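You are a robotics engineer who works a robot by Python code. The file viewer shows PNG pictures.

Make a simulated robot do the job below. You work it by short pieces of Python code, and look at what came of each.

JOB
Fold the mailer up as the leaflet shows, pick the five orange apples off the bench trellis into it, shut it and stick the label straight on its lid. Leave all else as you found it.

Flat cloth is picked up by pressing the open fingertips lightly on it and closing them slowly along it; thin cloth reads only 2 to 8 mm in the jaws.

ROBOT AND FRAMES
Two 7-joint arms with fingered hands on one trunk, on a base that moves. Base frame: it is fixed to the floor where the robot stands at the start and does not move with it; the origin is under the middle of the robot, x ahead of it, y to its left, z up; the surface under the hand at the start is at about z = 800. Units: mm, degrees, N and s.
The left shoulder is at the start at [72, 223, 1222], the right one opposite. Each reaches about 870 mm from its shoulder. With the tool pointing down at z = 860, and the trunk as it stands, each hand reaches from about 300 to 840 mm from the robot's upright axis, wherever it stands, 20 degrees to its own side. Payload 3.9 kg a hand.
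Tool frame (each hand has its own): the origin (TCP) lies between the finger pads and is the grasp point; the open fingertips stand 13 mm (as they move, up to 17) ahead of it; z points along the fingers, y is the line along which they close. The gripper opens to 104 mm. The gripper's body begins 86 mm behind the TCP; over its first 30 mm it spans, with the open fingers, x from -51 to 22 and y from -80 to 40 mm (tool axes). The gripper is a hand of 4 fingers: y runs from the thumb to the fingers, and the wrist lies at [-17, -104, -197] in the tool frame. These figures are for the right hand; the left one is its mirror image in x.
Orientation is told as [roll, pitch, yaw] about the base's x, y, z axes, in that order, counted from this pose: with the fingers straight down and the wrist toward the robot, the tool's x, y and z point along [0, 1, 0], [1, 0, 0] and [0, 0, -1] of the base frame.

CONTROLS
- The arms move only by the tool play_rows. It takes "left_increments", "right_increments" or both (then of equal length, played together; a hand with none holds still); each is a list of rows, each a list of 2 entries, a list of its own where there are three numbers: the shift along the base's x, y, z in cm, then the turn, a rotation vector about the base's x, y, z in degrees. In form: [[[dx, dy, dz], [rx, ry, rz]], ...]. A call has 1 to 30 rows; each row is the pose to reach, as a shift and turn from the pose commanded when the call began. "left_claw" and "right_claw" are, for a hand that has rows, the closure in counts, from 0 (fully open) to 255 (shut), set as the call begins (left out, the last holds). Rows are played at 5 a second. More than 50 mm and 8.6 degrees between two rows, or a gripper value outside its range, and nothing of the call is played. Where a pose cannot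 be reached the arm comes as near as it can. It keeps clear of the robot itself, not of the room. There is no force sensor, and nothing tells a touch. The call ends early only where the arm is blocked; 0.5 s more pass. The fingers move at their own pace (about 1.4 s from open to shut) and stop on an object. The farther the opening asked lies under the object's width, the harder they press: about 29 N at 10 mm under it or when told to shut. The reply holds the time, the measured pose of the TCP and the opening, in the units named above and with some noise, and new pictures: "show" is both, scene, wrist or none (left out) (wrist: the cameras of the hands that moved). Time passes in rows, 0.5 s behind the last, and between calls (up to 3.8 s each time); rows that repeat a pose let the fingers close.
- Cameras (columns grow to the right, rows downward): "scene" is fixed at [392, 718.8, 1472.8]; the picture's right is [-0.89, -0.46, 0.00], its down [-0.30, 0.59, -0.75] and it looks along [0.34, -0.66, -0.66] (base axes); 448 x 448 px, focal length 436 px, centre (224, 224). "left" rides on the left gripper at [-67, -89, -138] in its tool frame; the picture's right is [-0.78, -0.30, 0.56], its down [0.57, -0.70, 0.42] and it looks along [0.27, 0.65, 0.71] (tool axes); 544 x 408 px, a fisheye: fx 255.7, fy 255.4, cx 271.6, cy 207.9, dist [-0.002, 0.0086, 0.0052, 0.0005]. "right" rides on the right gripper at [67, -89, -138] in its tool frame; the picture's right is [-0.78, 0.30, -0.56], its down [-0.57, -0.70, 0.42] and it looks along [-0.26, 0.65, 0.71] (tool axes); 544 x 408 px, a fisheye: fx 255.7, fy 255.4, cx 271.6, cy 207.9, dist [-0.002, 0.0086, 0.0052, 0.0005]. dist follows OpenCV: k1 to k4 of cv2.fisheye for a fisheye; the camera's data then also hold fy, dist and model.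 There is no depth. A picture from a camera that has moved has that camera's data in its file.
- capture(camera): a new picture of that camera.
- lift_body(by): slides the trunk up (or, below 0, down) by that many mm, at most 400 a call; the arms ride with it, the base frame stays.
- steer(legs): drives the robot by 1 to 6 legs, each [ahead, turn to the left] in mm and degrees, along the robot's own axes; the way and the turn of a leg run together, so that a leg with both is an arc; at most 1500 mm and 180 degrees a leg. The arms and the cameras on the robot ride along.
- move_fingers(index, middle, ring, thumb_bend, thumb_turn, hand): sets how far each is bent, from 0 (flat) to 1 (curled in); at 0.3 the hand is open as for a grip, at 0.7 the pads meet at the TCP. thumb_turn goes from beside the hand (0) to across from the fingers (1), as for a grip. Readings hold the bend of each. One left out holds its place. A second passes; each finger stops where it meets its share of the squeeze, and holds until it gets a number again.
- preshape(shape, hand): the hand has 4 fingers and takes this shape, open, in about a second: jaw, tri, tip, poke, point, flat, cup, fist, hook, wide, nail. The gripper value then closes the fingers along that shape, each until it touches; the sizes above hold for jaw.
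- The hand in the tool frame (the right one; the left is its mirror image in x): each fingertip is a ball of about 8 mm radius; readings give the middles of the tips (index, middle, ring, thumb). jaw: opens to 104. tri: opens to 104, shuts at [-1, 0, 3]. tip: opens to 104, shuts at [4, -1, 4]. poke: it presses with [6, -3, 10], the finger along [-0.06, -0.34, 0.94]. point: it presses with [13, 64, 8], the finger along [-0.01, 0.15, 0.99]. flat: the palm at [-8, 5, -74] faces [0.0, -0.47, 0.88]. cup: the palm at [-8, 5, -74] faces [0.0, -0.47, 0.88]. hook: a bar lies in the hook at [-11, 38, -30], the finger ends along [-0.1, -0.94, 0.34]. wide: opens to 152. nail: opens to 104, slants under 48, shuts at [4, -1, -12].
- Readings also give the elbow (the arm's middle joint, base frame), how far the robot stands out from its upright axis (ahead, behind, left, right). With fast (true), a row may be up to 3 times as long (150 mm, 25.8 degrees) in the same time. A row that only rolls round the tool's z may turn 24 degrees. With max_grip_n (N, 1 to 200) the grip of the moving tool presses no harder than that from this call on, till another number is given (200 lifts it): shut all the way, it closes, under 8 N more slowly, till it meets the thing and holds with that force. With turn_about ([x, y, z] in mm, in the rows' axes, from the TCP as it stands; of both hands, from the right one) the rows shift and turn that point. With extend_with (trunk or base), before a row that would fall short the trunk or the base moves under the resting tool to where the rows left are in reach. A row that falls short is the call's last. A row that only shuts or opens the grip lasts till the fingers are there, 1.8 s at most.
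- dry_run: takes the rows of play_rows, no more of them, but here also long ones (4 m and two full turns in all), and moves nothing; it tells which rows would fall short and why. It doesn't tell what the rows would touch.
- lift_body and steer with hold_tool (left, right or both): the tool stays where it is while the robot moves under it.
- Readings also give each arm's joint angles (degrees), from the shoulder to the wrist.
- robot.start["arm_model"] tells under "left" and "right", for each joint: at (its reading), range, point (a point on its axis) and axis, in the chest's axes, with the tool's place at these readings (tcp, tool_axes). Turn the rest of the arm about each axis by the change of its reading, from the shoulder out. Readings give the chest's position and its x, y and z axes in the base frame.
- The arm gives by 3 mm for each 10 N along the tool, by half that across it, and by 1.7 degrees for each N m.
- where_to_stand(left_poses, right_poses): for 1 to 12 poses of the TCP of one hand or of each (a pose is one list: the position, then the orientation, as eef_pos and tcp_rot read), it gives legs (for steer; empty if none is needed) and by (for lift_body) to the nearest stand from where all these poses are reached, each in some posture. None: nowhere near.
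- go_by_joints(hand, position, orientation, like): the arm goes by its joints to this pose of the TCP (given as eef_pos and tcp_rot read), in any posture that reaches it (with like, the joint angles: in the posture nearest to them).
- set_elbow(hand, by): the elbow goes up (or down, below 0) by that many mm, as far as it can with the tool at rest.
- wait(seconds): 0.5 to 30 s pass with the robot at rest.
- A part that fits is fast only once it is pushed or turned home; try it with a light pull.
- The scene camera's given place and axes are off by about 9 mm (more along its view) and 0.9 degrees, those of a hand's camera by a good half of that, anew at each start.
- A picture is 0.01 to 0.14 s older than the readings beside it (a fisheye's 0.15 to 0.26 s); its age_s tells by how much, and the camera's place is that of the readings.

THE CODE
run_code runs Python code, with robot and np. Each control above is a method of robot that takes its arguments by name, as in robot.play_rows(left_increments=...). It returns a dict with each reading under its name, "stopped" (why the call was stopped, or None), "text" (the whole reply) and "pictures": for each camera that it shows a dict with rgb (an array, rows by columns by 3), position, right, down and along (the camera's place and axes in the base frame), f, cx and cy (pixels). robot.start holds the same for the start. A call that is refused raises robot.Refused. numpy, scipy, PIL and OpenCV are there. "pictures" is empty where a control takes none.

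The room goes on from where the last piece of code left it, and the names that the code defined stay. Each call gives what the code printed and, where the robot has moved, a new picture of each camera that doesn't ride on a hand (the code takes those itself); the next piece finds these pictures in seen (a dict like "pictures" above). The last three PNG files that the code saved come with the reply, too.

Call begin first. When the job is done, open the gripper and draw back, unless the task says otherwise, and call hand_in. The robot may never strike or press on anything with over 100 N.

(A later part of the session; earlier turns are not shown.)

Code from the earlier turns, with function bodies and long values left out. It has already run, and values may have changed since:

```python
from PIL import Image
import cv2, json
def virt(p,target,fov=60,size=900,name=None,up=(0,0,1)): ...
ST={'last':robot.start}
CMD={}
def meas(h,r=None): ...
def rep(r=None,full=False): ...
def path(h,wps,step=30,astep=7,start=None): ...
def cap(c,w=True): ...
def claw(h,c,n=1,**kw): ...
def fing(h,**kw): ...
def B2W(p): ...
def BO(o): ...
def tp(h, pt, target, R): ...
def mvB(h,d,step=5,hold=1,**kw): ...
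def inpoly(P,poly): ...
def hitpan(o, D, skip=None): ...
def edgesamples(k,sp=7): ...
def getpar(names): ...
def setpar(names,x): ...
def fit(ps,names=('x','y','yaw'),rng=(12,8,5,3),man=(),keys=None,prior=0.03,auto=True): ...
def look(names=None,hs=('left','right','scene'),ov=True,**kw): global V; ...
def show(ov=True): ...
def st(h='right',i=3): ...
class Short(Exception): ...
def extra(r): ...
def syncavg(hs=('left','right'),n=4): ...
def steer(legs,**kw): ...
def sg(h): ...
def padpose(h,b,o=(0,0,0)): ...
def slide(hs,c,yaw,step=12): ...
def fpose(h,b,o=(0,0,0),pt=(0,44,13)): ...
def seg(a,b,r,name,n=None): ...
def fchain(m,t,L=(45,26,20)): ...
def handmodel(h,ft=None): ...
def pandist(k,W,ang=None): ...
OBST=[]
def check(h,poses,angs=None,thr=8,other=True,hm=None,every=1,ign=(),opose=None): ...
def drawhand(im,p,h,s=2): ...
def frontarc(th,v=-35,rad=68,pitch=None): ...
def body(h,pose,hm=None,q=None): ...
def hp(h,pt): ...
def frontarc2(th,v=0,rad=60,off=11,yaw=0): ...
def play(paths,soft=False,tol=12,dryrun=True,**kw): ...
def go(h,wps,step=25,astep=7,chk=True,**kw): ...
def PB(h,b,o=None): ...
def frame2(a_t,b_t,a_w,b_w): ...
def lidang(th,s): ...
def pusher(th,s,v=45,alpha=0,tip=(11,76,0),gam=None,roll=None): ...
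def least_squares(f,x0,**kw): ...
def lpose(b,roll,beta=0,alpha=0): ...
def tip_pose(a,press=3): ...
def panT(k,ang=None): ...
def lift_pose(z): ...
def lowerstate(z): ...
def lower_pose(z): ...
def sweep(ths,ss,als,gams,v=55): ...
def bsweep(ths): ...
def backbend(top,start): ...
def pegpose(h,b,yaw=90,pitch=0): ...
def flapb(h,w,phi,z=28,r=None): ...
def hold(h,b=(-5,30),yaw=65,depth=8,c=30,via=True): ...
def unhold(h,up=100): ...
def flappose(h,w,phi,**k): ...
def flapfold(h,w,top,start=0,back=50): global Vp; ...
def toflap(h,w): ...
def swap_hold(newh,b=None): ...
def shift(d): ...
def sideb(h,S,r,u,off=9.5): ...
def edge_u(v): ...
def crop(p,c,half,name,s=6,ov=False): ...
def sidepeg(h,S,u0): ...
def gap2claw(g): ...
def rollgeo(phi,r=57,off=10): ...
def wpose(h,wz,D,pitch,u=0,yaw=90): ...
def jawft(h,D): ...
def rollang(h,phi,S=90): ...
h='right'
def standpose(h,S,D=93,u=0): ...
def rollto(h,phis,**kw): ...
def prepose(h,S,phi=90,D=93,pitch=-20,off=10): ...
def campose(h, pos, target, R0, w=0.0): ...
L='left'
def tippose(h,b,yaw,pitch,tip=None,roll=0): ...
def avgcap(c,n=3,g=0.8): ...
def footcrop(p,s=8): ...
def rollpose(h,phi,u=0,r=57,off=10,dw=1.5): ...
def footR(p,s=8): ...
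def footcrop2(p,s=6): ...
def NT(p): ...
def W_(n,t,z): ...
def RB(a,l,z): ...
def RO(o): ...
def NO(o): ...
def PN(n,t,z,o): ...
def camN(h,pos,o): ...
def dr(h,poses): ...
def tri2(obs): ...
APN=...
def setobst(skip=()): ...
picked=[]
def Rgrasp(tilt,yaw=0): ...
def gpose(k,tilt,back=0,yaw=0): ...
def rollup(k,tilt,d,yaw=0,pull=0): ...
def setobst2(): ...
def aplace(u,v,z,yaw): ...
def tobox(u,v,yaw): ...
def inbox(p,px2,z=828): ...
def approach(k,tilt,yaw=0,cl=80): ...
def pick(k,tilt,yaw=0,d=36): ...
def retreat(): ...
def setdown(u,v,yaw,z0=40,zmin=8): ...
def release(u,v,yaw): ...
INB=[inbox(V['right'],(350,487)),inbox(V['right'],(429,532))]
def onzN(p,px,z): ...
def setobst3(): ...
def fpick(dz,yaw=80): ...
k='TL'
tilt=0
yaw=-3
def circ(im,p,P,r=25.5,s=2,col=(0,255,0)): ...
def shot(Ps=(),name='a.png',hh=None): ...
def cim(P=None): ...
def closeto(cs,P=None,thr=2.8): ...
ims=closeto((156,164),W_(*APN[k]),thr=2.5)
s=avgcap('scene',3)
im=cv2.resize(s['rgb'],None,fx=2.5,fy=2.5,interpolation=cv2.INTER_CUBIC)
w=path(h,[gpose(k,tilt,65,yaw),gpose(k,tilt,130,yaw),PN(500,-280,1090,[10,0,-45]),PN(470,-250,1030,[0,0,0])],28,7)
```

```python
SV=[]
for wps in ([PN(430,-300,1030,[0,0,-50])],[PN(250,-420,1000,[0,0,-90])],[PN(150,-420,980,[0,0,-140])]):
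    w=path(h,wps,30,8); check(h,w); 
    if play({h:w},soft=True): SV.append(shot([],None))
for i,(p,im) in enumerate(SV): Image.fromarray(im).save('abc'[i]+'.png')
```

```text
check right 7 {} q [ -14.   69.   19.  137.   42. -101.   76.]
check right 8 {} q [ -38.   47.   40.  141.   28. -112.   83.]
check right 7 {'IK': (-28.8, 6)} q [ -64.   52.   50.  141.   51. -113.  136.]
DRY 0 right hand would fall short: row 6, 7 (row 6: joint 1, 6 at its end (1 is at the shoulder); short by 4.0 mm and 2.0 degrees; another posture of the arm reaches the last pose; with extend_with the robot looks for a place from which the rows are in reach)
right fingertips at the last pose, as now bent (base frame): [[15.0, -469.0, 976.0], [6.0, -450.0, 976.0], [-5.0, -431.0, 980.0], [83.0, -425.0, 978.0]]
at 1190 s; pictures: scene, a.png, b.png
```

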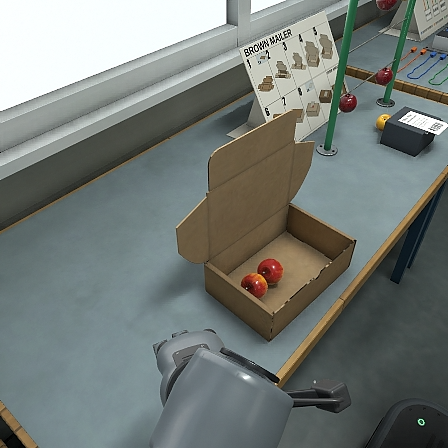

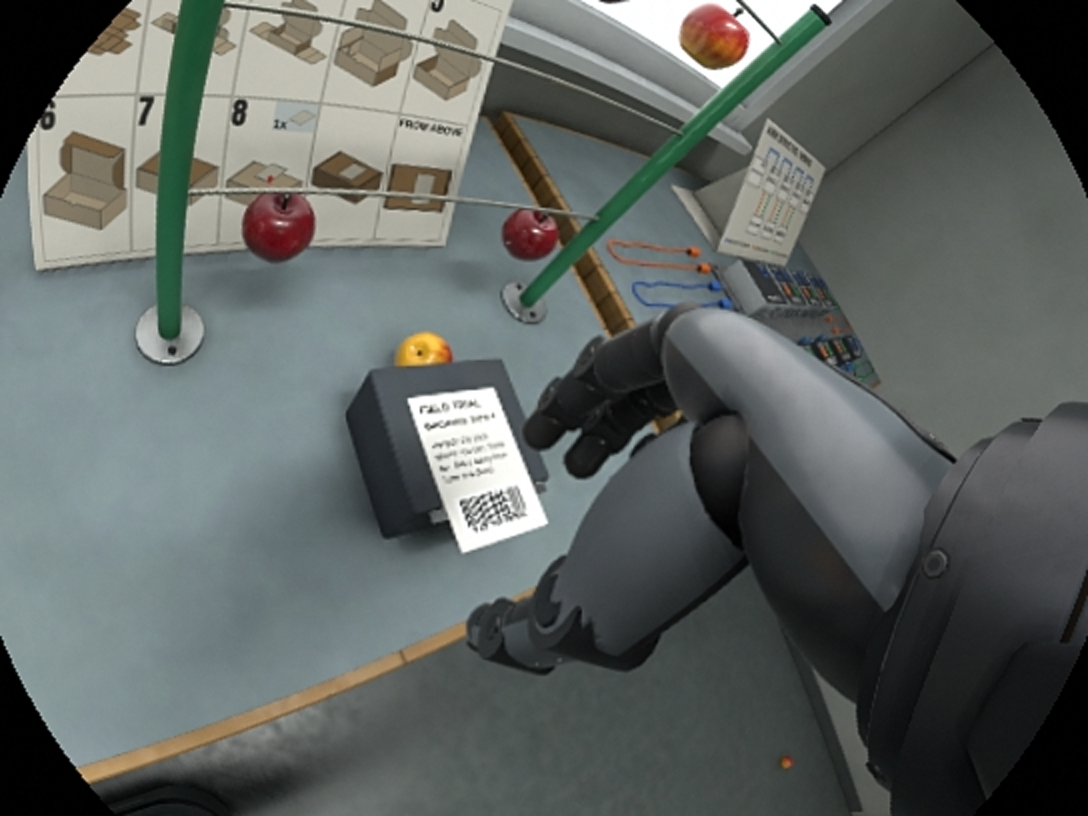

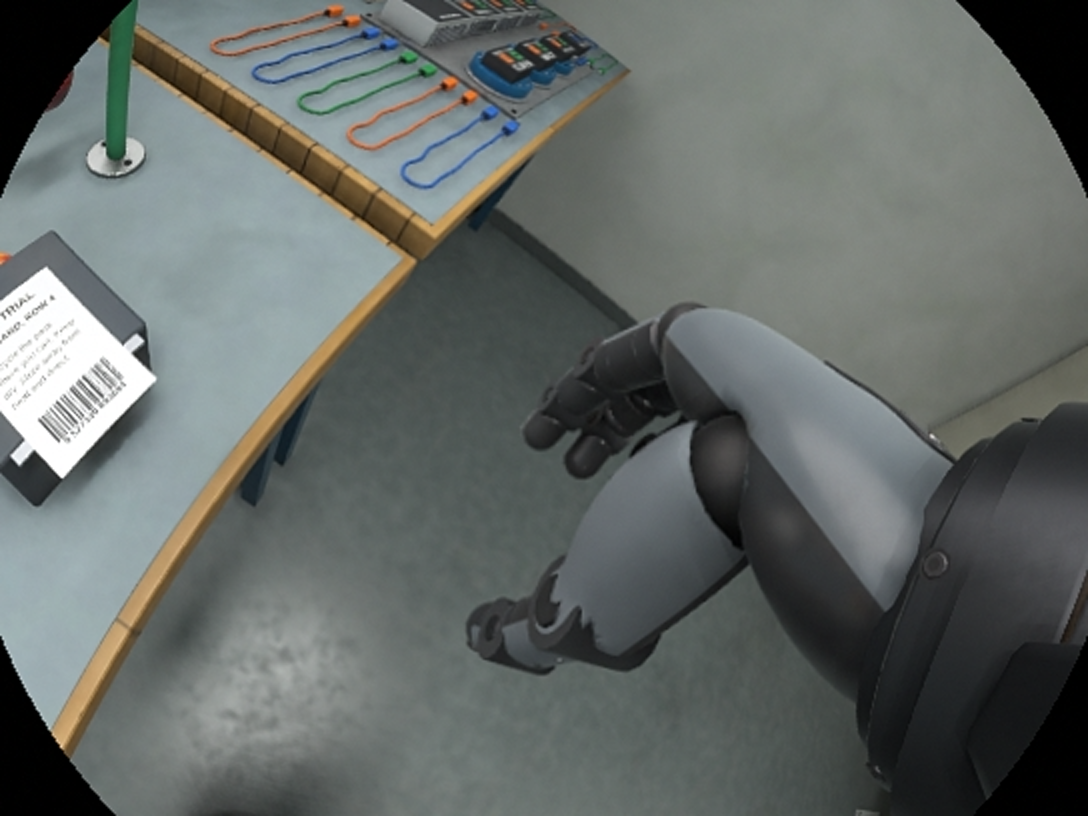

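```python
p=SV[0][0]; P=onzN(p,(786,762),24); print('apple N',P,'W',W_(*P))
for px in [(850,805),(790,650)]: print(onzN(p,px,0))
p=SV[1][0]
for px in [(492,225),(625,330),(250,503),(283,462)]: print(px,onzN(p,px,0))
print({k:v for k,v in robot.start.items() if k not in('pictures','arm_model','text')})
print(robot.start['text'][:3000])
for z in (20,60,120,200,300):
    for o in ([0,0,-120],[0,-30,-120]):
        r=robot.where_to_stand(right_poses=[list(W_(P[0],P[1],z))+o]); print(z,o,r['text'][:300] if isinstance(r,dict) else r)
```

```text
apple N [ -827.  -1670.5    24. ] W [-1206.6 -1420.8    24. ]
[-1463.2 -2049.8     0. ]
[ -487.4 -2026.3     0. ]
(492, 225) [  405.2 -2024.7     0. ]
(625, 330) [ -284.4 -2031.2     0. ]
(250, 503) [ 452.5 -647.3    0. ]
(283, 462) [ 444.5 -775.4    0. ]
{'stopped': None, 't': 0.0, 'left_eef_pos': [419.9, 301.0, 1003.9], 'left_tcp_rot': [0.0, -0.1, -0.1], 'left_finger_gap': 103.7, 'left_shape': 'jaw', 'left_bend': [0.3, 0.3, 0.3, 0.3, 0.98], 'left_fingertips': [[-11.5, 59.6, 3.5], [10.8, 59.0, 3.6], [35.0, 60.8, -0.4], [0.2, -60.5, 1.7]], 'left_joint angles': [6.1, -9.1, 10.9, 143.8, -3.2, -111.2, -13.7], 'left_elbow': [128.6, 182.4, 940.9], 'right_eef_pos': [570.2, -139.6, 946.3], 'right_tcp_rot': [-0.1, 0.1, -0.1], 'right_finger_gap': 103.5, 'right_shape': 'jaw', 'right_bend': [0.3, 0.3, 0.3, 0.3, 0.98], 'right_fingertips': [[11.8, 58.7, 3.4], [-10.7, 60.0, 3.7], [-34.7, 58.9, 0.0], [0.0, -59.6, 1.1]], 'right_joint angles': [19.8, 20.8, -25.6, 115.1, 7.6, -91.1, 36.2], 'right_elbow': [200.6, -305.6, 974.5], 'trunk travel left (down, up)': [-674.0, 266.0], 'robot x, y, heading': [1.2, -2.5, 0.1], 'stands out': [647.0, 235.0, 358.0, 377.0], 'chest position': [-0.1, -0.5, 1220.5], 'chest axes': [[1.0, 0.0, -0.0001], [0.0, 1.0, 0.0], [0.0001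, 0.0, 1.0]]}
t: 0.0
left_eef_pos: [419.9, 301.0, 1003.9]
left_tcp_rot: [0.0, -0.1, -0.1]
left_finger_gap: 103.7
left_shape: jaw
left_bend: [0.3, 0.3, 0.3, 0.3, 0.98]
left_fingertips: [[-11.5, 59.6, 3.5], [10.8, 59.0, 3.6], [35.0, 60.8, -0.4], [0.2, -60.5, 1.7]]
left_joint angles: [6.1, -9.1, 10.9, 143.8, -3.2, -111.2, -13.7]
left_elbow: [128.6, 182.4, 940.9]
right_eef_pos: [570.2, -139.6, 946.3]
right_tcp_rot: [-0.1, 0.1, -0.1]
right_finger_gap: 103.5
right_shape: jaw
right_bend: [0.3, 0.3, 0.3, 0.3, 0.98]
right_fingertips: [[11.8, 58.7, 3.4], [-10.7, 60.0, 3.7], [-34.7, 58.9, 0.0], [0.0, -59.6, 1.1]]
right_joint angles: [19.8, 20.8, -25.6, 115.1, 7.6, -91.1, 36.2]
right_elbow: [200.6, -305.6, 974.5]
trunk travel left (down, up): [-674.0, 266.0]
robot x, y, heading: [1.2, -2.5, 0.1]
stands out: [647.0, 235.0, 358.0, 377.0]
chest position: [-0.1, -0.5, 1220.5]
chest axes: [[1.0, 0.0, -0.0001], [0.0, 1.0, 0.0], [0.0001, 0.0, 1.0]]
20 [0, 0, -120] legs: [[0.0, 60.6], [-1376.8, 0.0], [0.0, -60.6]]
by: -600.0
20 [0, -30, -120] legs: [[0.0, 58.0], [-1415.1, 0.0], [0.0, -58.0]]
by: -600.0
60 [0, 0, -120] legs: [[0.0, 56.3], [-1352.1, 0.0], [0.0, -56.3]]
by: -600.0
60 [0, -30, -120] legs: [[0.0, 56.3], [-1352.1, 0.0], [0.0, -56.3]]
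by: -600.0
120 [0, 0, -120] legs: [[0.0, 59.0], [-1312.0, 0.0], [0.0, -59.0]]
by: -600.0
120 [0, -30, -120] legs: [[0.0, 61.9], [-1275.0, 0.0], [0.0, -61.9]]
by: -600.0
200 [0, 0, -120] legs: [[0.0, 59.0], [-1312.0, 0.0], [0.0, -59.0]]
by: -500.0
200 [0, -30, -120] legs: [[0.0, 60.3], [-1209.3, 0.0], [0.0, -60.3]]
by: -600.0
300 [0, 0, -120] legs: [[0.0, 59.0], [-1312.0, 0.0], [0.0, -59.0]]
by: -400.0
300 [0, -30, -120] legs: [[0.0, 60.3], [-1209.3, 0.0], [0.0, -60.3]]
by: -500.0
at 1190 s; pictures: scene
```

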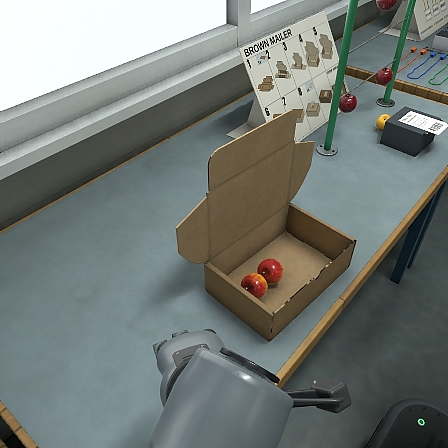

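```python
FLOOR=np.array([-827.,-1670,24])
setobst2()
w=path(h,[PN(430,-280,1030,[0,0,-45]),PN(480,0,1000,[0,0,0]),aplace(0,0,150,0)],30,8); check(h,w); play({h:w})
pr,_=shot([B2W(b) for b in INB],'a.png'); pl,_=shot([B2W(b) for b in INB],'b.png',hh='left'); print(INB)
```

```text
check right 28 {} q [  46.    1.  -57.   97.    4. -105.   73.]
[array([ 9.5, 67.3, 28. ]), array([13.1, 16.7, 28. ])]
at 1198 s; pictures: scene, a.png, b.png
```

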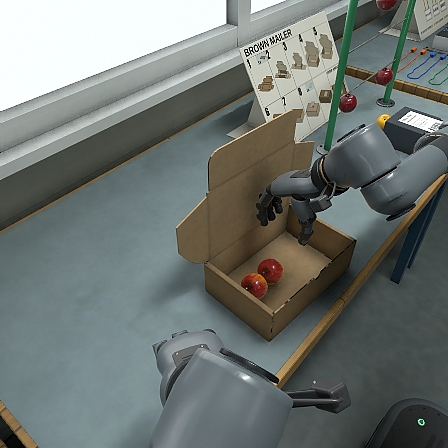

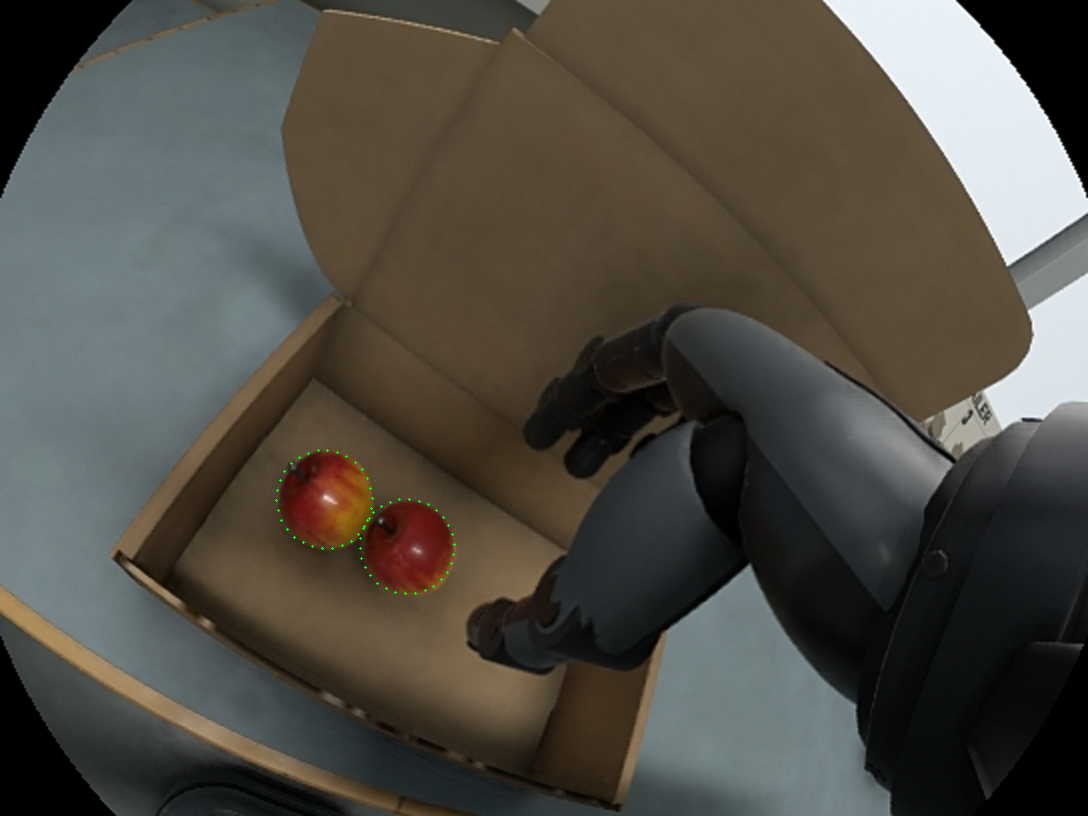

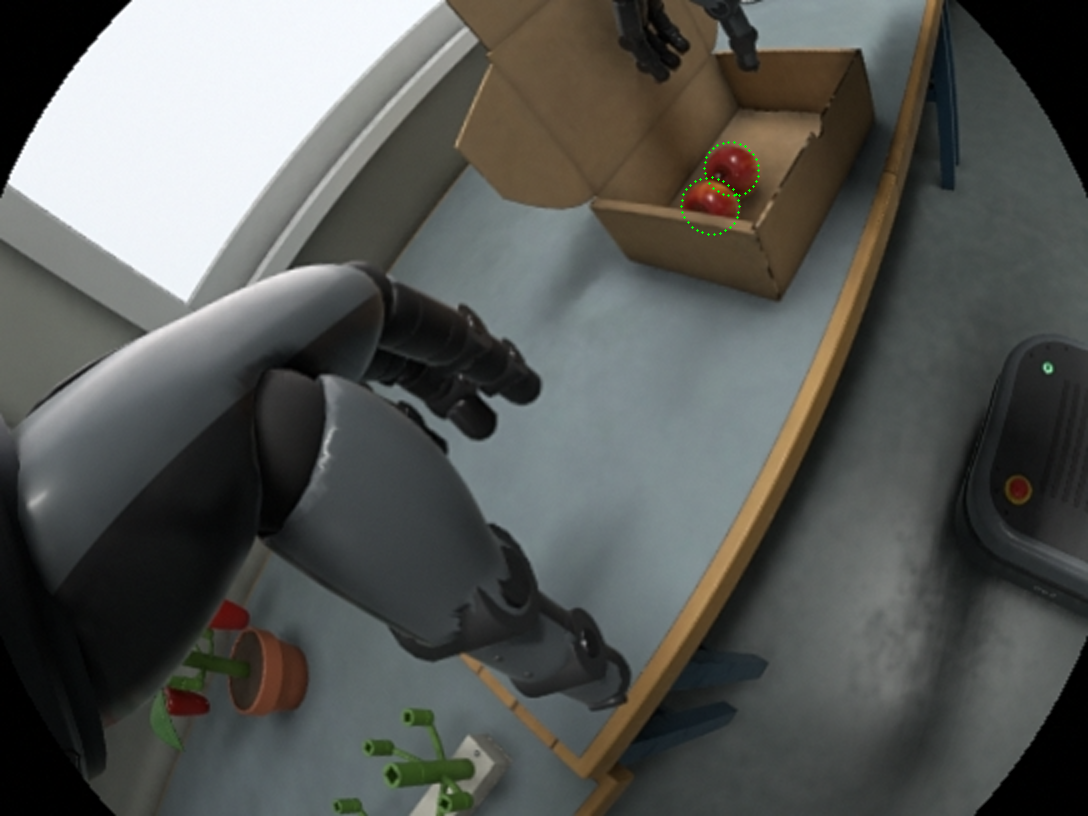

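```python
LPARK=CMD[L]
go(L,[(CMD[L][0]+[-5,-130,-30],CMD[L][1])],step=25)
AC=np.array([-8.,0,-1]); u0,v0=13,16.7
OBST[:]=[o for o in OBST if o[3]!='inbox']; OBST.append((B2W(INB[0]),B2W(INB[0])+[0,0,0.1],25,'inbox'))
claw(h,105,2)
go(h,[aplace(u0,v0,90,0),aplace(u0,v0,27,0)],step=12)
def lim(P,fov=26,size=520):
    p=cap(L,w=False); v=virt(p,P,fov,size); im=v['rgb'].copy(); circ(im,v,P,r=25,s=1); return im
def both(P):
    a=cv2.resize(cim(P),(520,520)); return np.vstack([a,lim(P)])
P0=B2W([u0,v0,27]); ims=[both(P0)]
Image.fromarray(np.hstack(ims)).save('a.png'); rep()
```

```text
check left 6 {} q [-27.  63.  31. 118. -94.  69. 155.]
check right 11 {'LID/middle1': (3.1, 8), 'LID/middle2': (4.1, 8), 'LID/ring1': (7.2, 9), 'B/middle2': (3.9, 10), 'B/middle1': (2.9, 10), 'inbox/indextip': (20.2, 9), 'B/ring1': (7.0, 10)} q [ 53.   6. -75.  84.  15. -87.  91.]
left [509.5 388.2 969.1] [ -0.1  -0.1 -44. ] gap 92.1 err [-0.5  0.2 -0.4] [-0.1  0.1 -0. ]
right [576.  168.2 826.4] [  0.3  -0.2 -18.2] gap 60.6 err [1.8 0.6 0.4] [ 0.2 -0.3  0.2]
t 1202.9 base [35.0, 147.1, -14.0] chest [30.4, 145.5, 1187.9] stopped None
at 1203 s; pictures: scene, a.png
```

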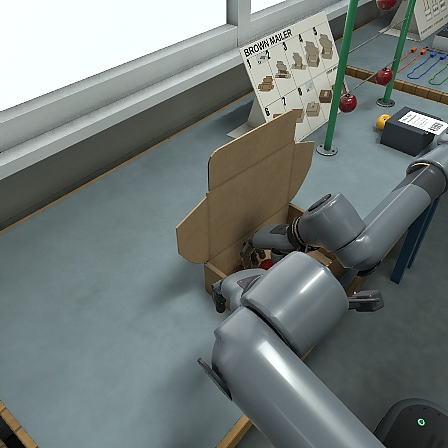

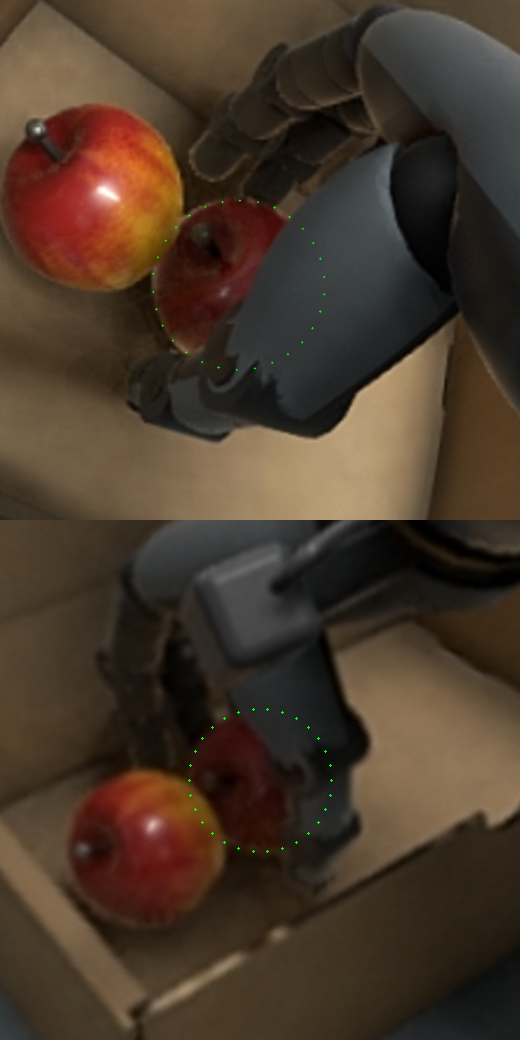

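```python
def ft(n=2):
    rs=[robot.wait(seconds=0.5) for i in range(n)]; ST['last']=rs[-1]
    print('t',rs[-1]['t'],'gap',round(np.mean([r[h+'_finger_gap'] for r in rs]),1),np.round(np.mean([r[h+'_fingertips'] for r in rs],0),1).tolist(),rs[-1][h+'_bend'])
def held(): 
    m=meas(h); return m[0]+m[1]@AC
claw(h,255,1,max_grip_n=6); print(ST['last']['t'],ST['last']['right_fingertips'])
ft(); ims=[both(P0)]; ft(); ft()
go(h,[aplace(u0,v0,45,0)],step=6,chk=False); ft(); ims.append(both(held()))
robot.wait(seconds=8); ft(); ims.append(both(held()))
Image.fromarray(np.hstack(ims)).save('a.png'); rep()
```

```text
1204.2 [[9.1, 21.5, 3.9], [-11.1, 30.5, 3.7], [-30.5, 22.9, 0.1], [0.2, -33.8, 3.0]]
t 1205.2 gap 38.2 [[8.8, 20.1, 3.8], [-10.6, 29.4, 3.0], [-31.0, 21.5, 0.5], [-0.3, -31.0, 2.5]] [0.61, 0.54, 0.6, 0.55, 1.0]
t 1206.8 gap 36.8 [[8.9, 19.7, 3.9], [-10.0, 28.7, 4.1], [-30.6, 22.1, -0.4], [-0.6, -31.5, 2.3]] [0.61, 0.54, 0.6, 0.55, 1.0]
t 1207.8 gap 36.8 [[8.9, 19.7, 3.9], [-10.0, 28.7, 4.1], [-30.6, 22.1, -0.4], [-0.6, -31.5, 2.3]] [0.61, 0.54, 0.59, 0.55, 1.0]
t 1209.6 gap 36.8 [[8.9, 19.7, 3.9], [-10.0, 28.7, 4.1], [-30.6, 22.1, -0.4], [-0.6, -31.5, 2.3]] [0.61, 0.54, 0.59, 0.55, 1.0]
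t 1219.2 gap 36.8 [[8.9, 19.7, 3.9], [-10.0, 28.7, 4.1], [-30.6, 22.1, -0.4], [-0.6, -31.5, 2.3]] [0.61, 0.54, 0.59, 0.55, 1.0]
left [509.5 388.2 969.1] [ -0.1  -0.1 -44. ] gap 92.1 err [-0.5  0.2 -0.4] [-0.1  0.1 -0. ]
right [574.9 168.2 843.7] [  0.3  -0.2 -18.2] gap 36.8 err [ 0.7  0.6 -0.3] [ 0.2 -0.3  0.2]
t 1219.7 base [35.0, 147.1, -14.0] chest [30.4, 145.5, 1187.9] stopped None
at 1220 s; pictures: scene, a.png
```

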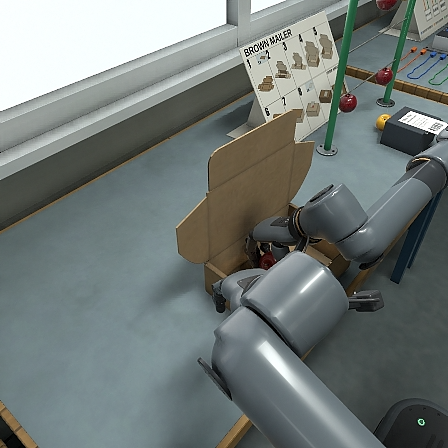

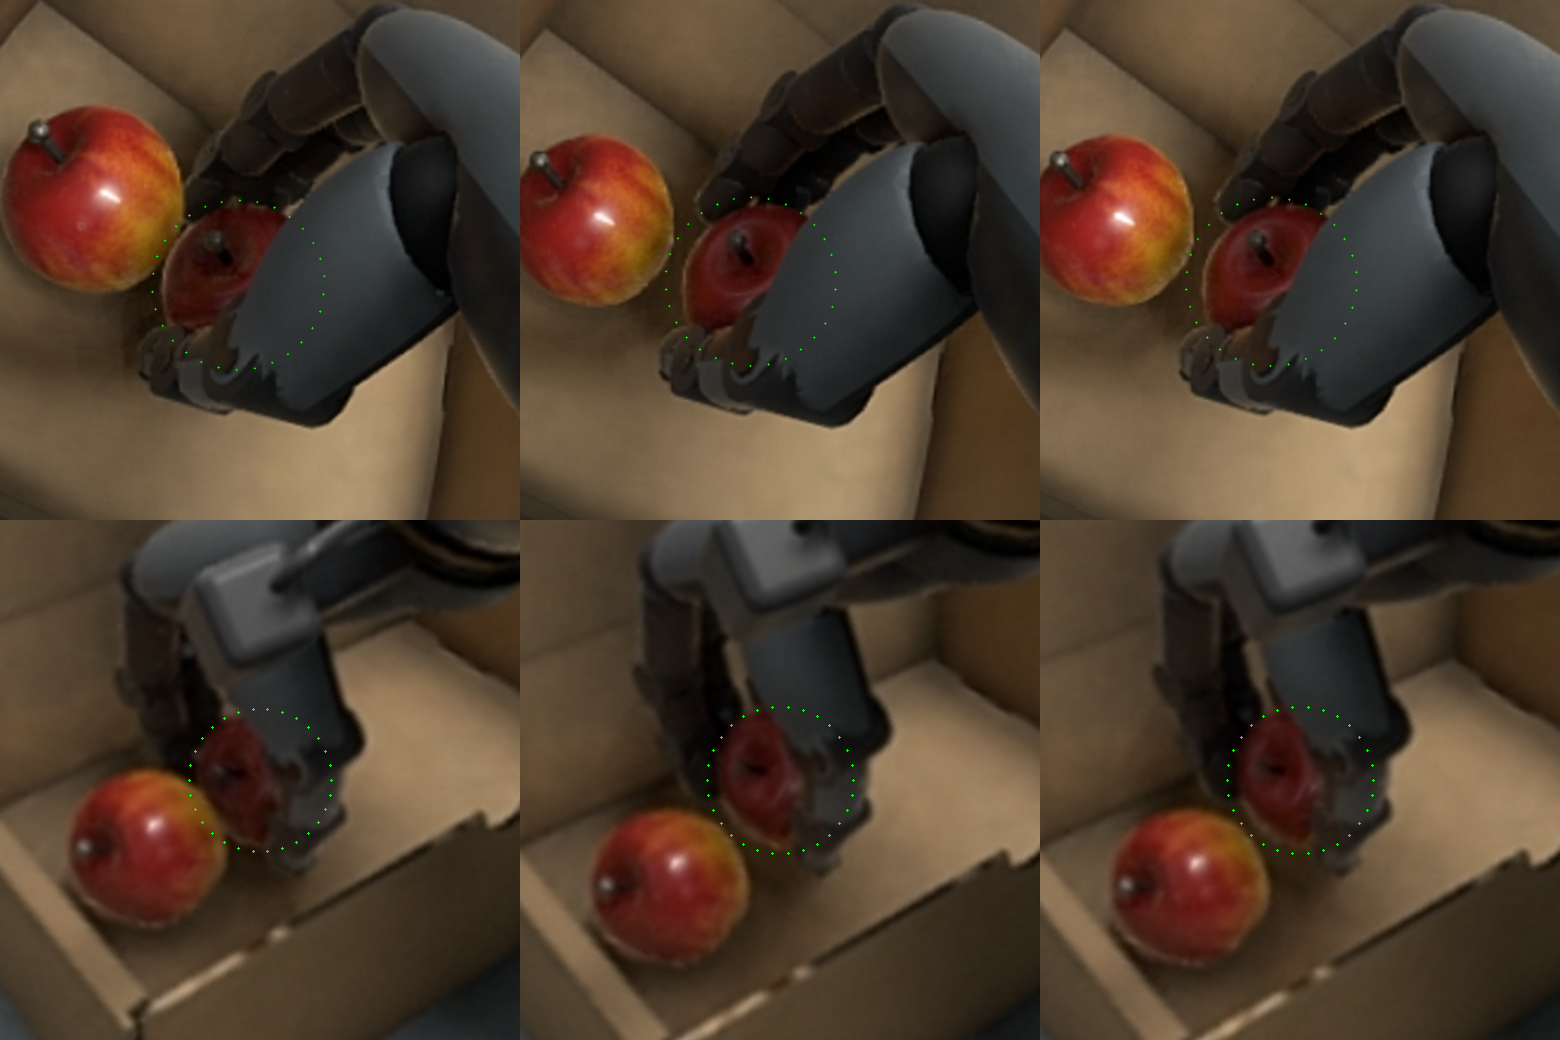

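```python
AC=np.array([-11.,-2,-1])
go(h,[aplace(5,2,40,0),aplace(5,2,26.5,0)],step=4,chk=False); rep()
claw(h,150,2); claw(h,105,2)
ims=[both(B2W([5,2,27]))]
AC=np.array([0.,0,-9])
go(h,[aplace(5,2,27,0)],step=4,chk=False); ims.append(both(B2W([5,2,27])))
Image.fromarray(np.hstack(ims)).save('a.png'); rep()
```

```text
left [509.6 388.2 969.2] [ -0.1  -0.1 -44. ] gap 92.1 err [-0.4  0.2 -0.3] [-0.1  0.1 -0. ]
right [567.3 158.5 826.3] [  0.3  -0.2 -18.2] gap 36.8 err [2.5 0.1 0.8] [ 0.2 -0.3  0.2]
t 1221.5 base [35.0, 147.1, -14.0] chest [30.5, 145.5, 1188.2] stopped None
left [509.5 388.2 969.1] [ -0.1  -0.1 -44. ] gap 92.1 err [-0.5  0.2 -0.4] [-0.1  0.1 -0. ]
right [561.8 149.4 817.5] [  0.3  -0.2 -18.2] gap 61.8 err [ 2.4  0.8 -0.5] [ 0.2 -0.3  0.2]
t 1226.2 base [35.0, 147.1, -14.0] chest [30.4, 145.4, 1188.1] stopped None
at 1226 s; pictures: scene, a.png
```

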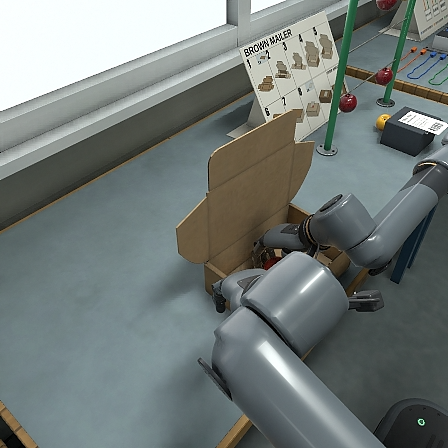

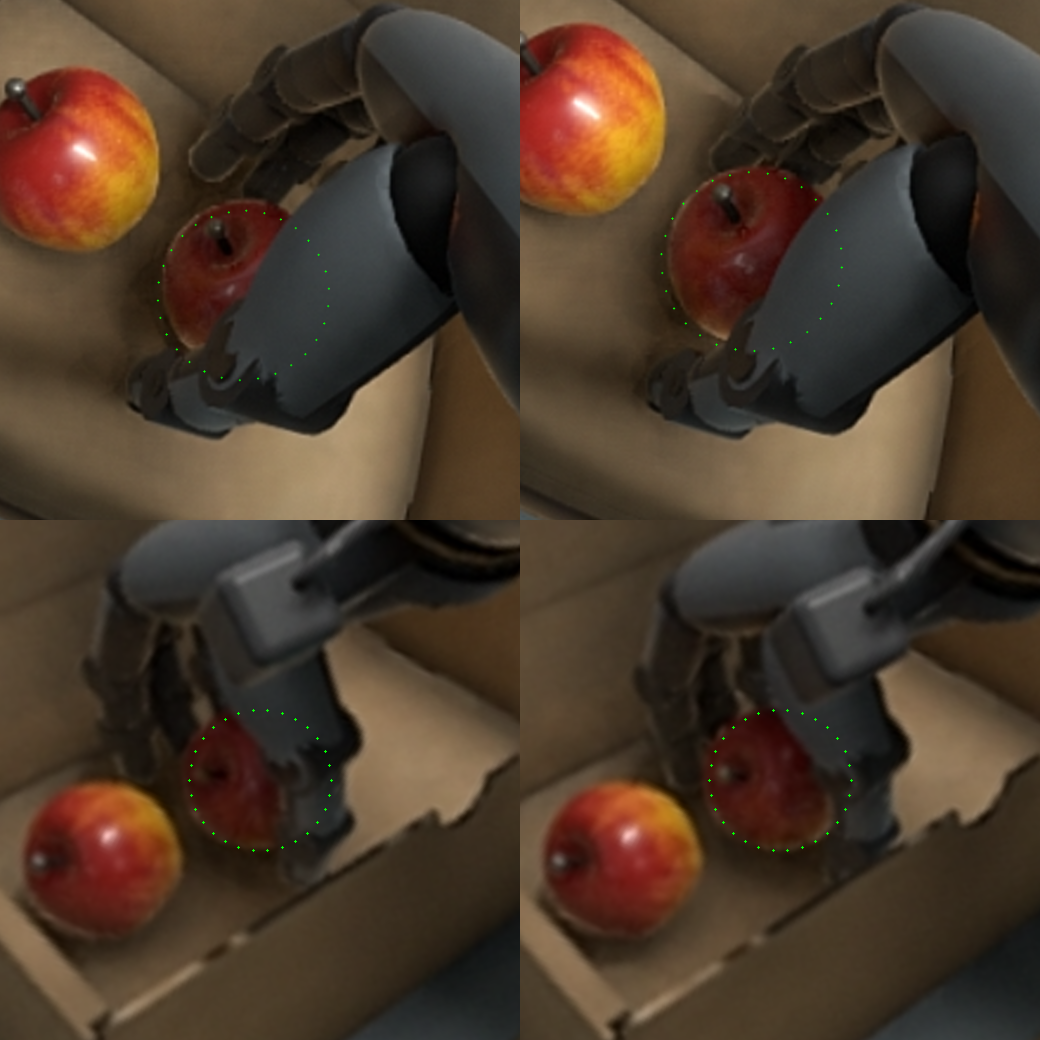

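```python
P0=B2W([5,2,27]); ims=[]
for c in (140,148,156,164):
    claw(h,c,3,max_grip_n=18); print(c,end=' '); ft(); ims.append(both(P0))
Image.fromarray(np.hstack(ims)).save('a.png'); rep()
```

```text
140 t 1228.7 gap 46.4 [[9.7, 31.5, 4.8], [-10.4, 31.1, 3.9], [-32.0, 31.9, -0.4], [-0.6, -32.1, 2.8]] [0.52, 0.52, 0.52, 0.52, 1.0]
148 t 1231.2 gap 43.4 [[9.0, 30.6, 3.9], [-11.1, 29.2, 2.8], [-32.1, 30.7, 0.3], [0.2, -30.6, 3.9]] [0.53, 0.53, 0.53, 0.53, 1.0]
156 t 1233.5 gap 41.3 [[8.8, 28.2, 3.2], [-11.5, 27.3, 3.9], [-31.7, 28.1, 0.5], [0.2, -29.8, 2.6]] [0.55, 0.54, 0.55, 0.54, 1.0]
164 t 1236.1 gap 38.2 [[9.0, 27.2, 3.7], [-11.2, 27.1, 4.9], [-31.4, 21.7, 0.0], [-0.6, -27.4, 2.8]] [0.55, 0.55, 0.6, 0.56, 1.0]
left [509.5 388.2 969.1] [ -0.1  -0.1 -44. ] gap 92.1 err [-0.5  0.2 -0.4] [-0.1  0.1 -0. ]
right [561.1 149.1 817.3] [  0.3  -0.2 -18.2] gap 38.2 err [ 1.7  0.5 -0.7] [ 0.2 -0.3  0.2]
t 1236.6 base [35.0, 147.1, -14.0] chest [30.4, 145.4, 1188.1] stopped None
at 1237 s; pictures: scene
```

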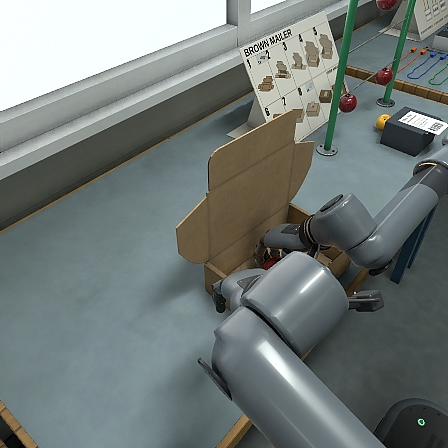

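```python
Image.fromarray(np.hstack(ims)).resize((1664,832)).save('a.png')
```

```text
at 1237 s; pictures: a.png
```

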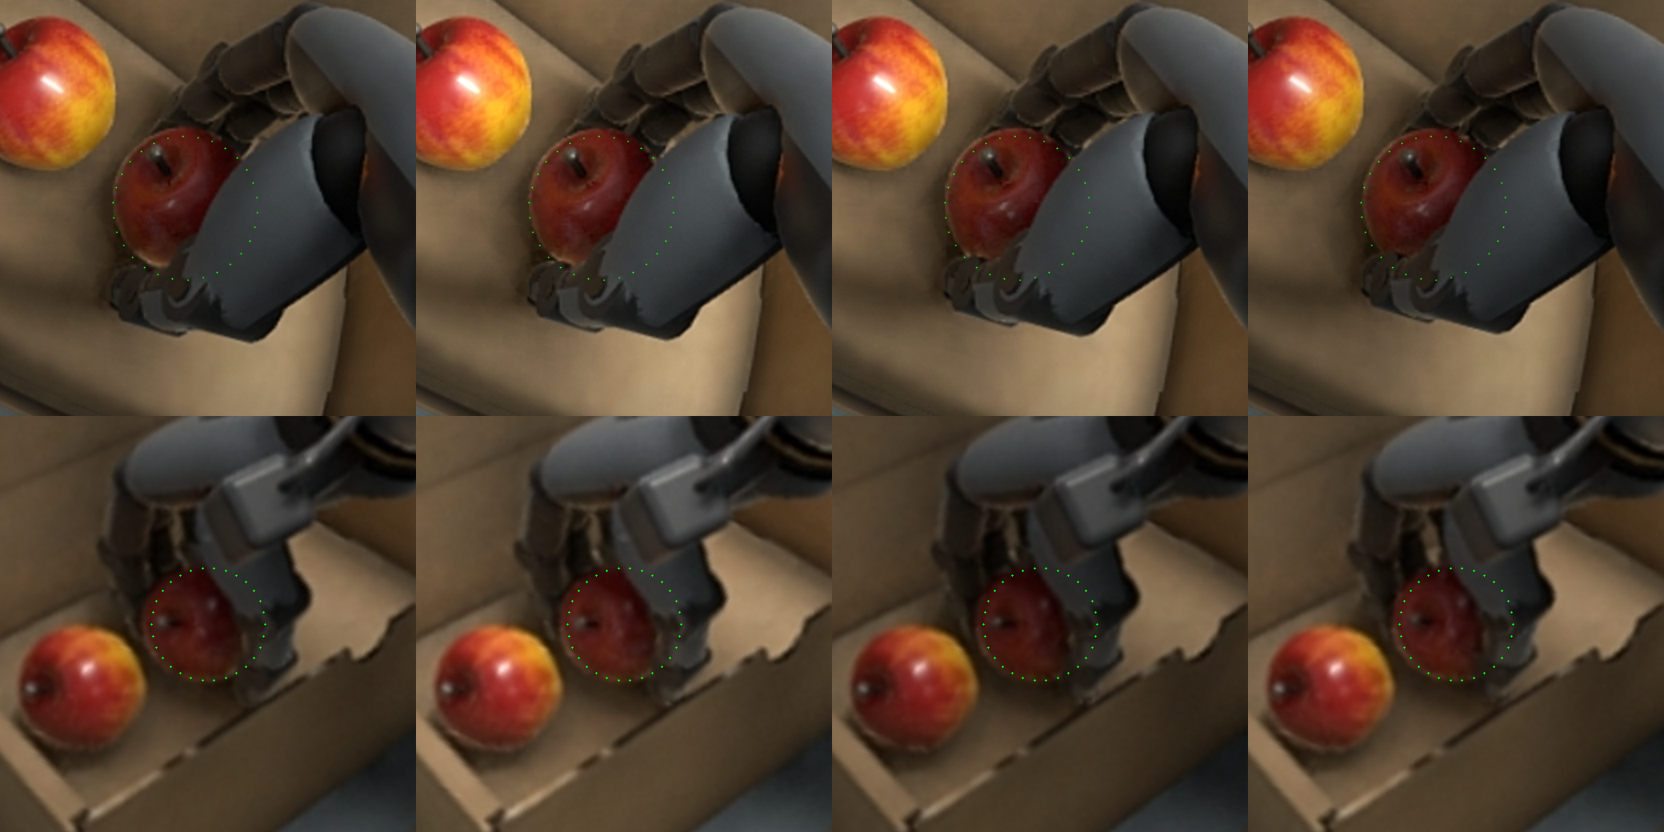

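```python
claw(h,110,2)
AC=np.array([-10.,-1,-2]); go(h,[aplace(5,3,27,0)],step=4,chk=False)
ims=[both(P0)]
claw(h,255,1,max_grip_n=2); print(ST['last']['t'],ST['last']['right_fingertips']); ft(); ft(); ims.append(both(P0))
go(h,[aplace(5,3,42,0)],step=6,chk=False); ft(); ims.append(both(held()))
claw(h,255,3,max_grip_n=7); ft(); 
go(h,[tp(h,AC,B2W([0,-10,50]),BO([-35,0,0]))],step=10,astep=7); ft(); ims.append(both(held()))
Image.fromarray(np.hstack(ims)).resize((1664,832)).save('a.png'); rep()
```

```text
1240.9 [[8.6, 23.7, 3.9], [-10.8, 31.1, 4.2], [-32.1, 24.3, 1.1], [-0.6, -32.0, 2.8]]
t 1241.9 gap 40.2 [[8.9, 22.1, 4.2], [-10.6, 29.6, 2.4], [-31.2, 20.5, 0.3], [-0.6, -32.0, 2.8]] [0.59, 0.53, 0.59, 0.55, 1.0]
t 1243.0 gap 40.3 [[8.9, 22.1, 4.2], [-10.6, 29.6, 2.4], [-31.2, 20.5, 0.3], [-0.6, -32.0, 2.8]] [0.59, 0.53, 0.59, 0.55, 1.0]
t 1245.3 gap 40.2 [[8.9, 22.1, 4.2], [-10.6, 29.6, 2.4], [-31.2, 20.5, 0.3], [-0.6, -32.0, 2.8]] [0.59, 0.53, 0.59, 0.55, 1.0]
t 1247.7 gap 35.7 [[8.8, 20.8, 3.8], [-11.3, 29.2, 4.0], [-30.7, 21.1, 0.2], [-0.2, -30.7, 3.3]] [0.6, 0.54, 0.6, 0.54, 1.0]
check right 5 {'inbox/indextip': (19.4, 0), 'other:indextip/cam': (29.2, 3), 'other:palm/wrist': (21.7, 4)} q [  68.   -9.  -85.   63.   28. -108.   78.]
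t 1250.2 gap 37.0 [[8.8, 20.8, 3.8], [-11.3, 29.2, 4.0], [-31.5, 21.1, 0.1], [-0.6, -29.5, 3.0]] [0.6, 0.54, 0.6, 0.56, 1.0]
left [507.9 388.5 969.7] [ -0.1  -0.1 -44. ] gap 92.1 err [-2.1  0.5  0.2] [-0.1  0.1 -0. ]
right [554.8 145.  842.5] [-34.9   0.2 -18.3] gap 37.0 err [ 0.7 -0.1 -0.1] [0.2 0.2 0.1]
t 1250.7 base [35.0, 147.1, -14.0] chest [31.7, 145.4, 1190.6] stopped None
at 1251 s; pictures: scene, a.png
```

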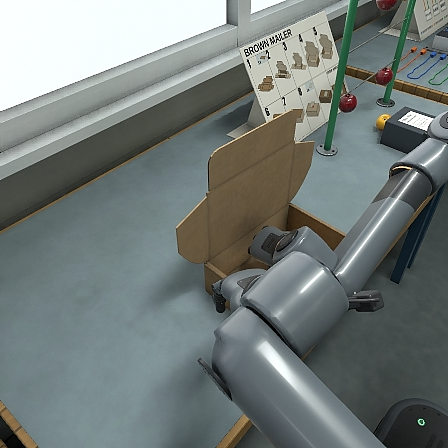

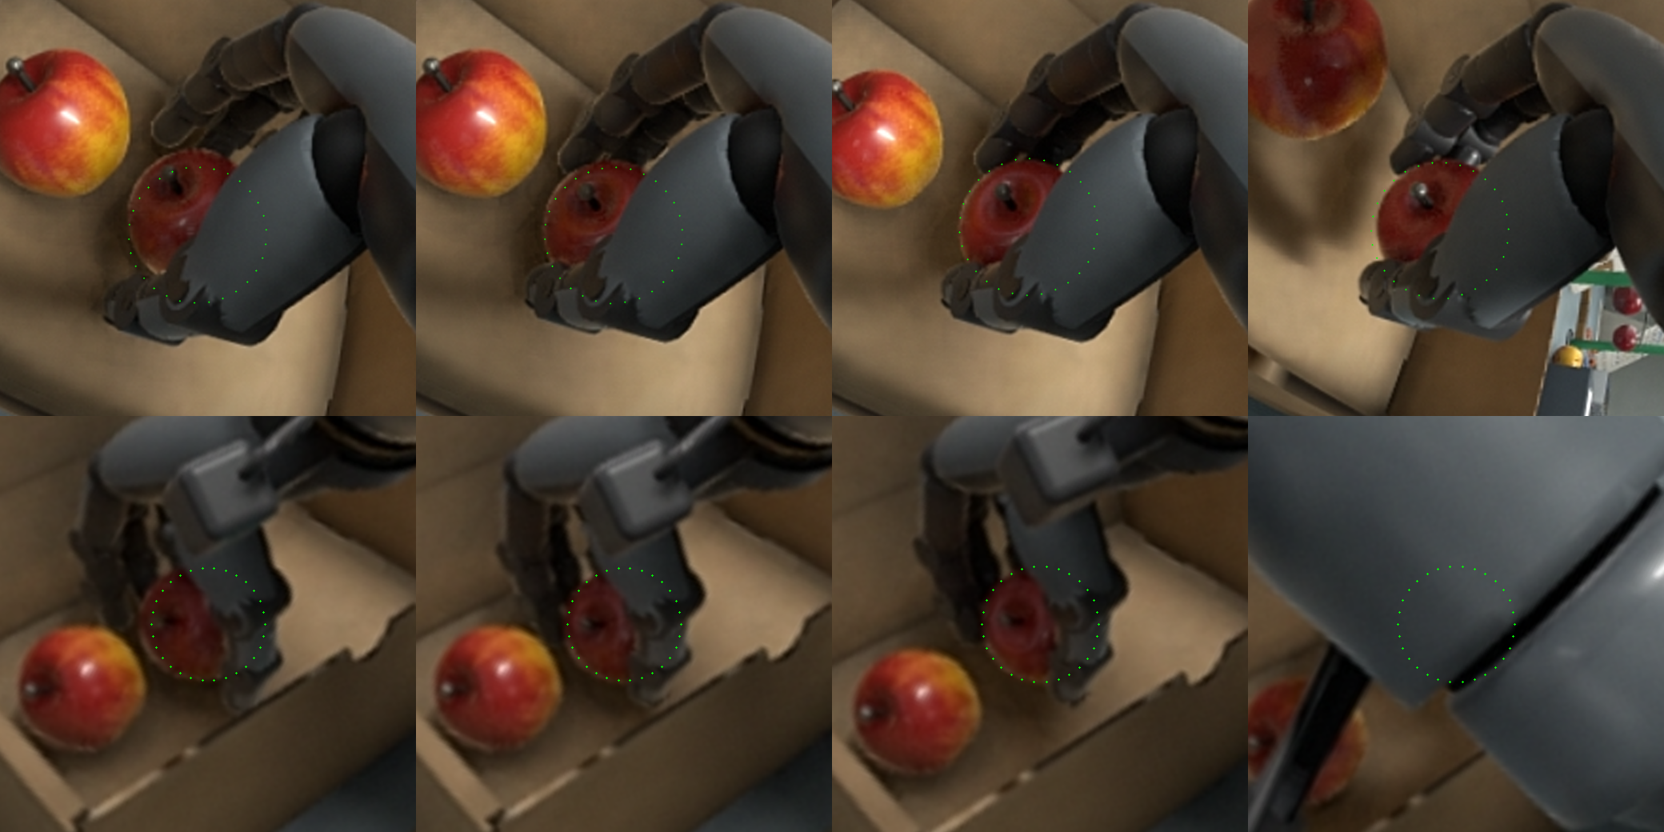

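```python
AC=np.array([-11.,-1,-1])
go(h,[aplace(5,5,48,0),aplace(11,14,40,0),aplace(11,14,26.5,0)],step=6,astep=7,chk=False); rep()
claw(h,150,2,max_grip_n=7); claw(h,112,2)
mvB(h,[0,0,45],step=8,hold=0); go(h,[aplace(-15,0,150,0)],step=20)
go(L,[LPARK],step=25)
pr,_=shot([B2W(b) for b in INB],'a.png')
```

```text
left [508.8 388.1 970. ] [ -0.1  -0.1 -44. ] gap 92.1 err [-1.2  0.1  0.5] [-0.1  0.1 -0. ]
right [574.8 168.8 825.7] [  0.1  -0.4 -18.6] gap 37.0 err [1.5 0.6 0.2] [-0.  -0.4 -0.2]
t 1253.3 base [35.0, 147.1, -14.0] chest [31.7, 145.4, 1190.5] stopped None
check right 5 {} q [  70.   16.  -74.  104.   34. -100.   99.]
check left 6 {} q [-31.  61.  45. 103. -84.  80. 135.]
at 1261 s; pictures: scene, a.png
```

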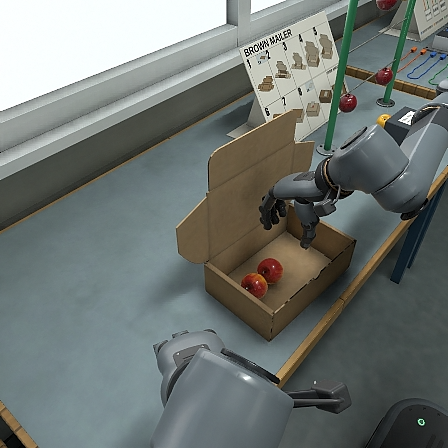

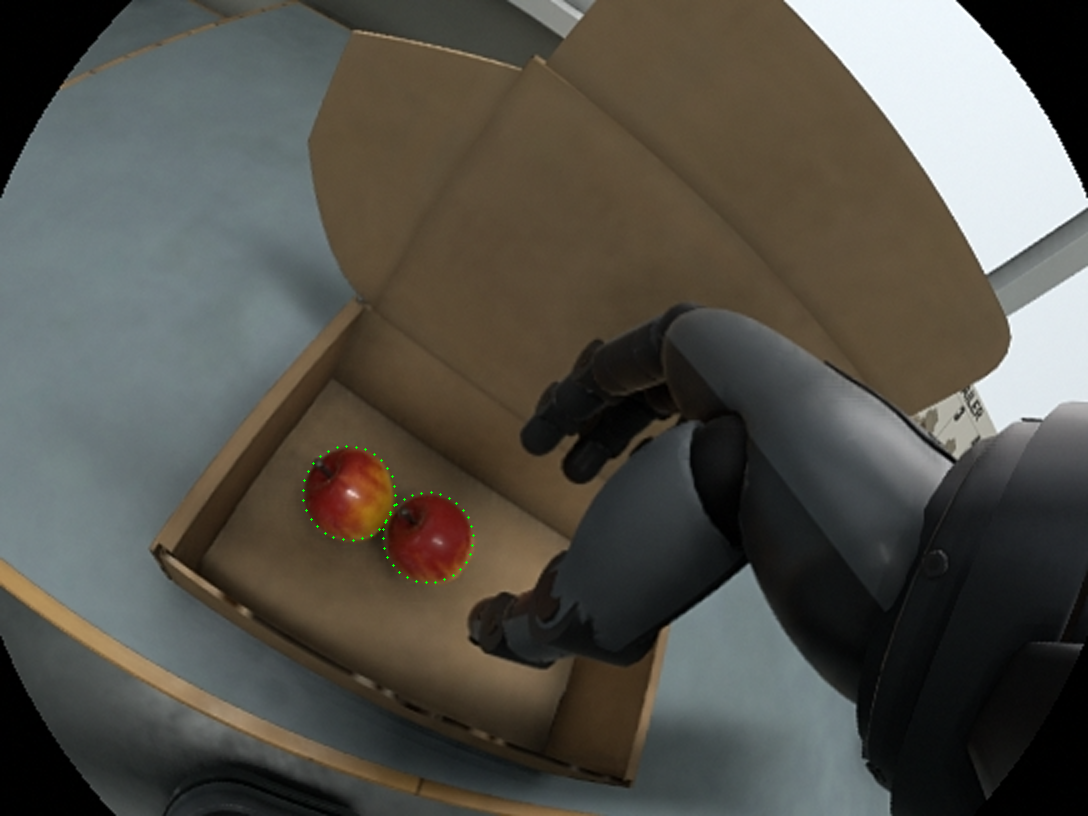

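```python
AC=np.array([-3.,0,0]); u0,v0=12,16
claw(h,108,2,max_grip_n=2)
go(h,[aplace(u0,v0,90,0),aplace(u0,v0,27,0)],step=12,chk=False)
P0=B2W([u0+1,v0,27]); ims=[cim(P0)]
fing(h,ring=0.60); ft(1)
fing(h,index=0.51,middle=0.50,thumb_bend=0.50); ft(1); ims.append(cim(P0))
fing(h,index=0.62,middle=0.62,thumb_bend=0.62); print(extra(ST['last'])); ft(1); ft(1); ims.append(cim(P0))
Image.fromarray(np.hstack(ims)).save('a.png'); rep()
```

```text
t 1266.1 gap 61.5 [[10.4, 36.8, 4.4], [-11.7, 38.2, 3.6], [-31.0, 32.0, 0.4], [0.5, -39.5, 3.3]] [0.47, 0.47, 0.51, 0.47, 1.0]
t 1267.9 gap 53.6 [[9.7, 32.7, 4.5], [-11.0, 34.0, 4.6], [-32.5, 28.3, 0.1], [-0.4, -34.5, 3.0]] [0.51, 0.49, 0.55, 0.5, 1.0]
[]
t 1270.2 gap 46.8 [[10.6, 30.8, 4.4], [-11.0, 34.0, 4.6], [-30.8, 21.9, 0.0], [1.2, -30.7, 3.2]] [0.52, 0.5, 0.6, 0.55, 1.0]
t 1270.8 gap 46.8 [[10.6, 30.8, 4.4], [-11.0, 34.0, 4.6], [-30.8, 21.9, 0.0], [1.2, -30.7, 3.2]] [0.52, 0.5, 0.6, 0.55, 1.0]
left [514.1 517.2 998.7] [ -0.1  -0.1 -44. ] gap 92.1 err [-0.9 -0.8 -0.8] [-0.1  0.1 -0. ]
right [572.8 163.1 827. ] [  0.1  -0.4 -18.6] gap 46.8 err [1.4 0.6 0. ] [-0.  -0.4 -0.2]
t 1271.3 base [35.0, 147.1, -14.0] chest [31.4, 146.5, 1189.5] stopped None
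at 1271 s; pictures: scene, a.png
```

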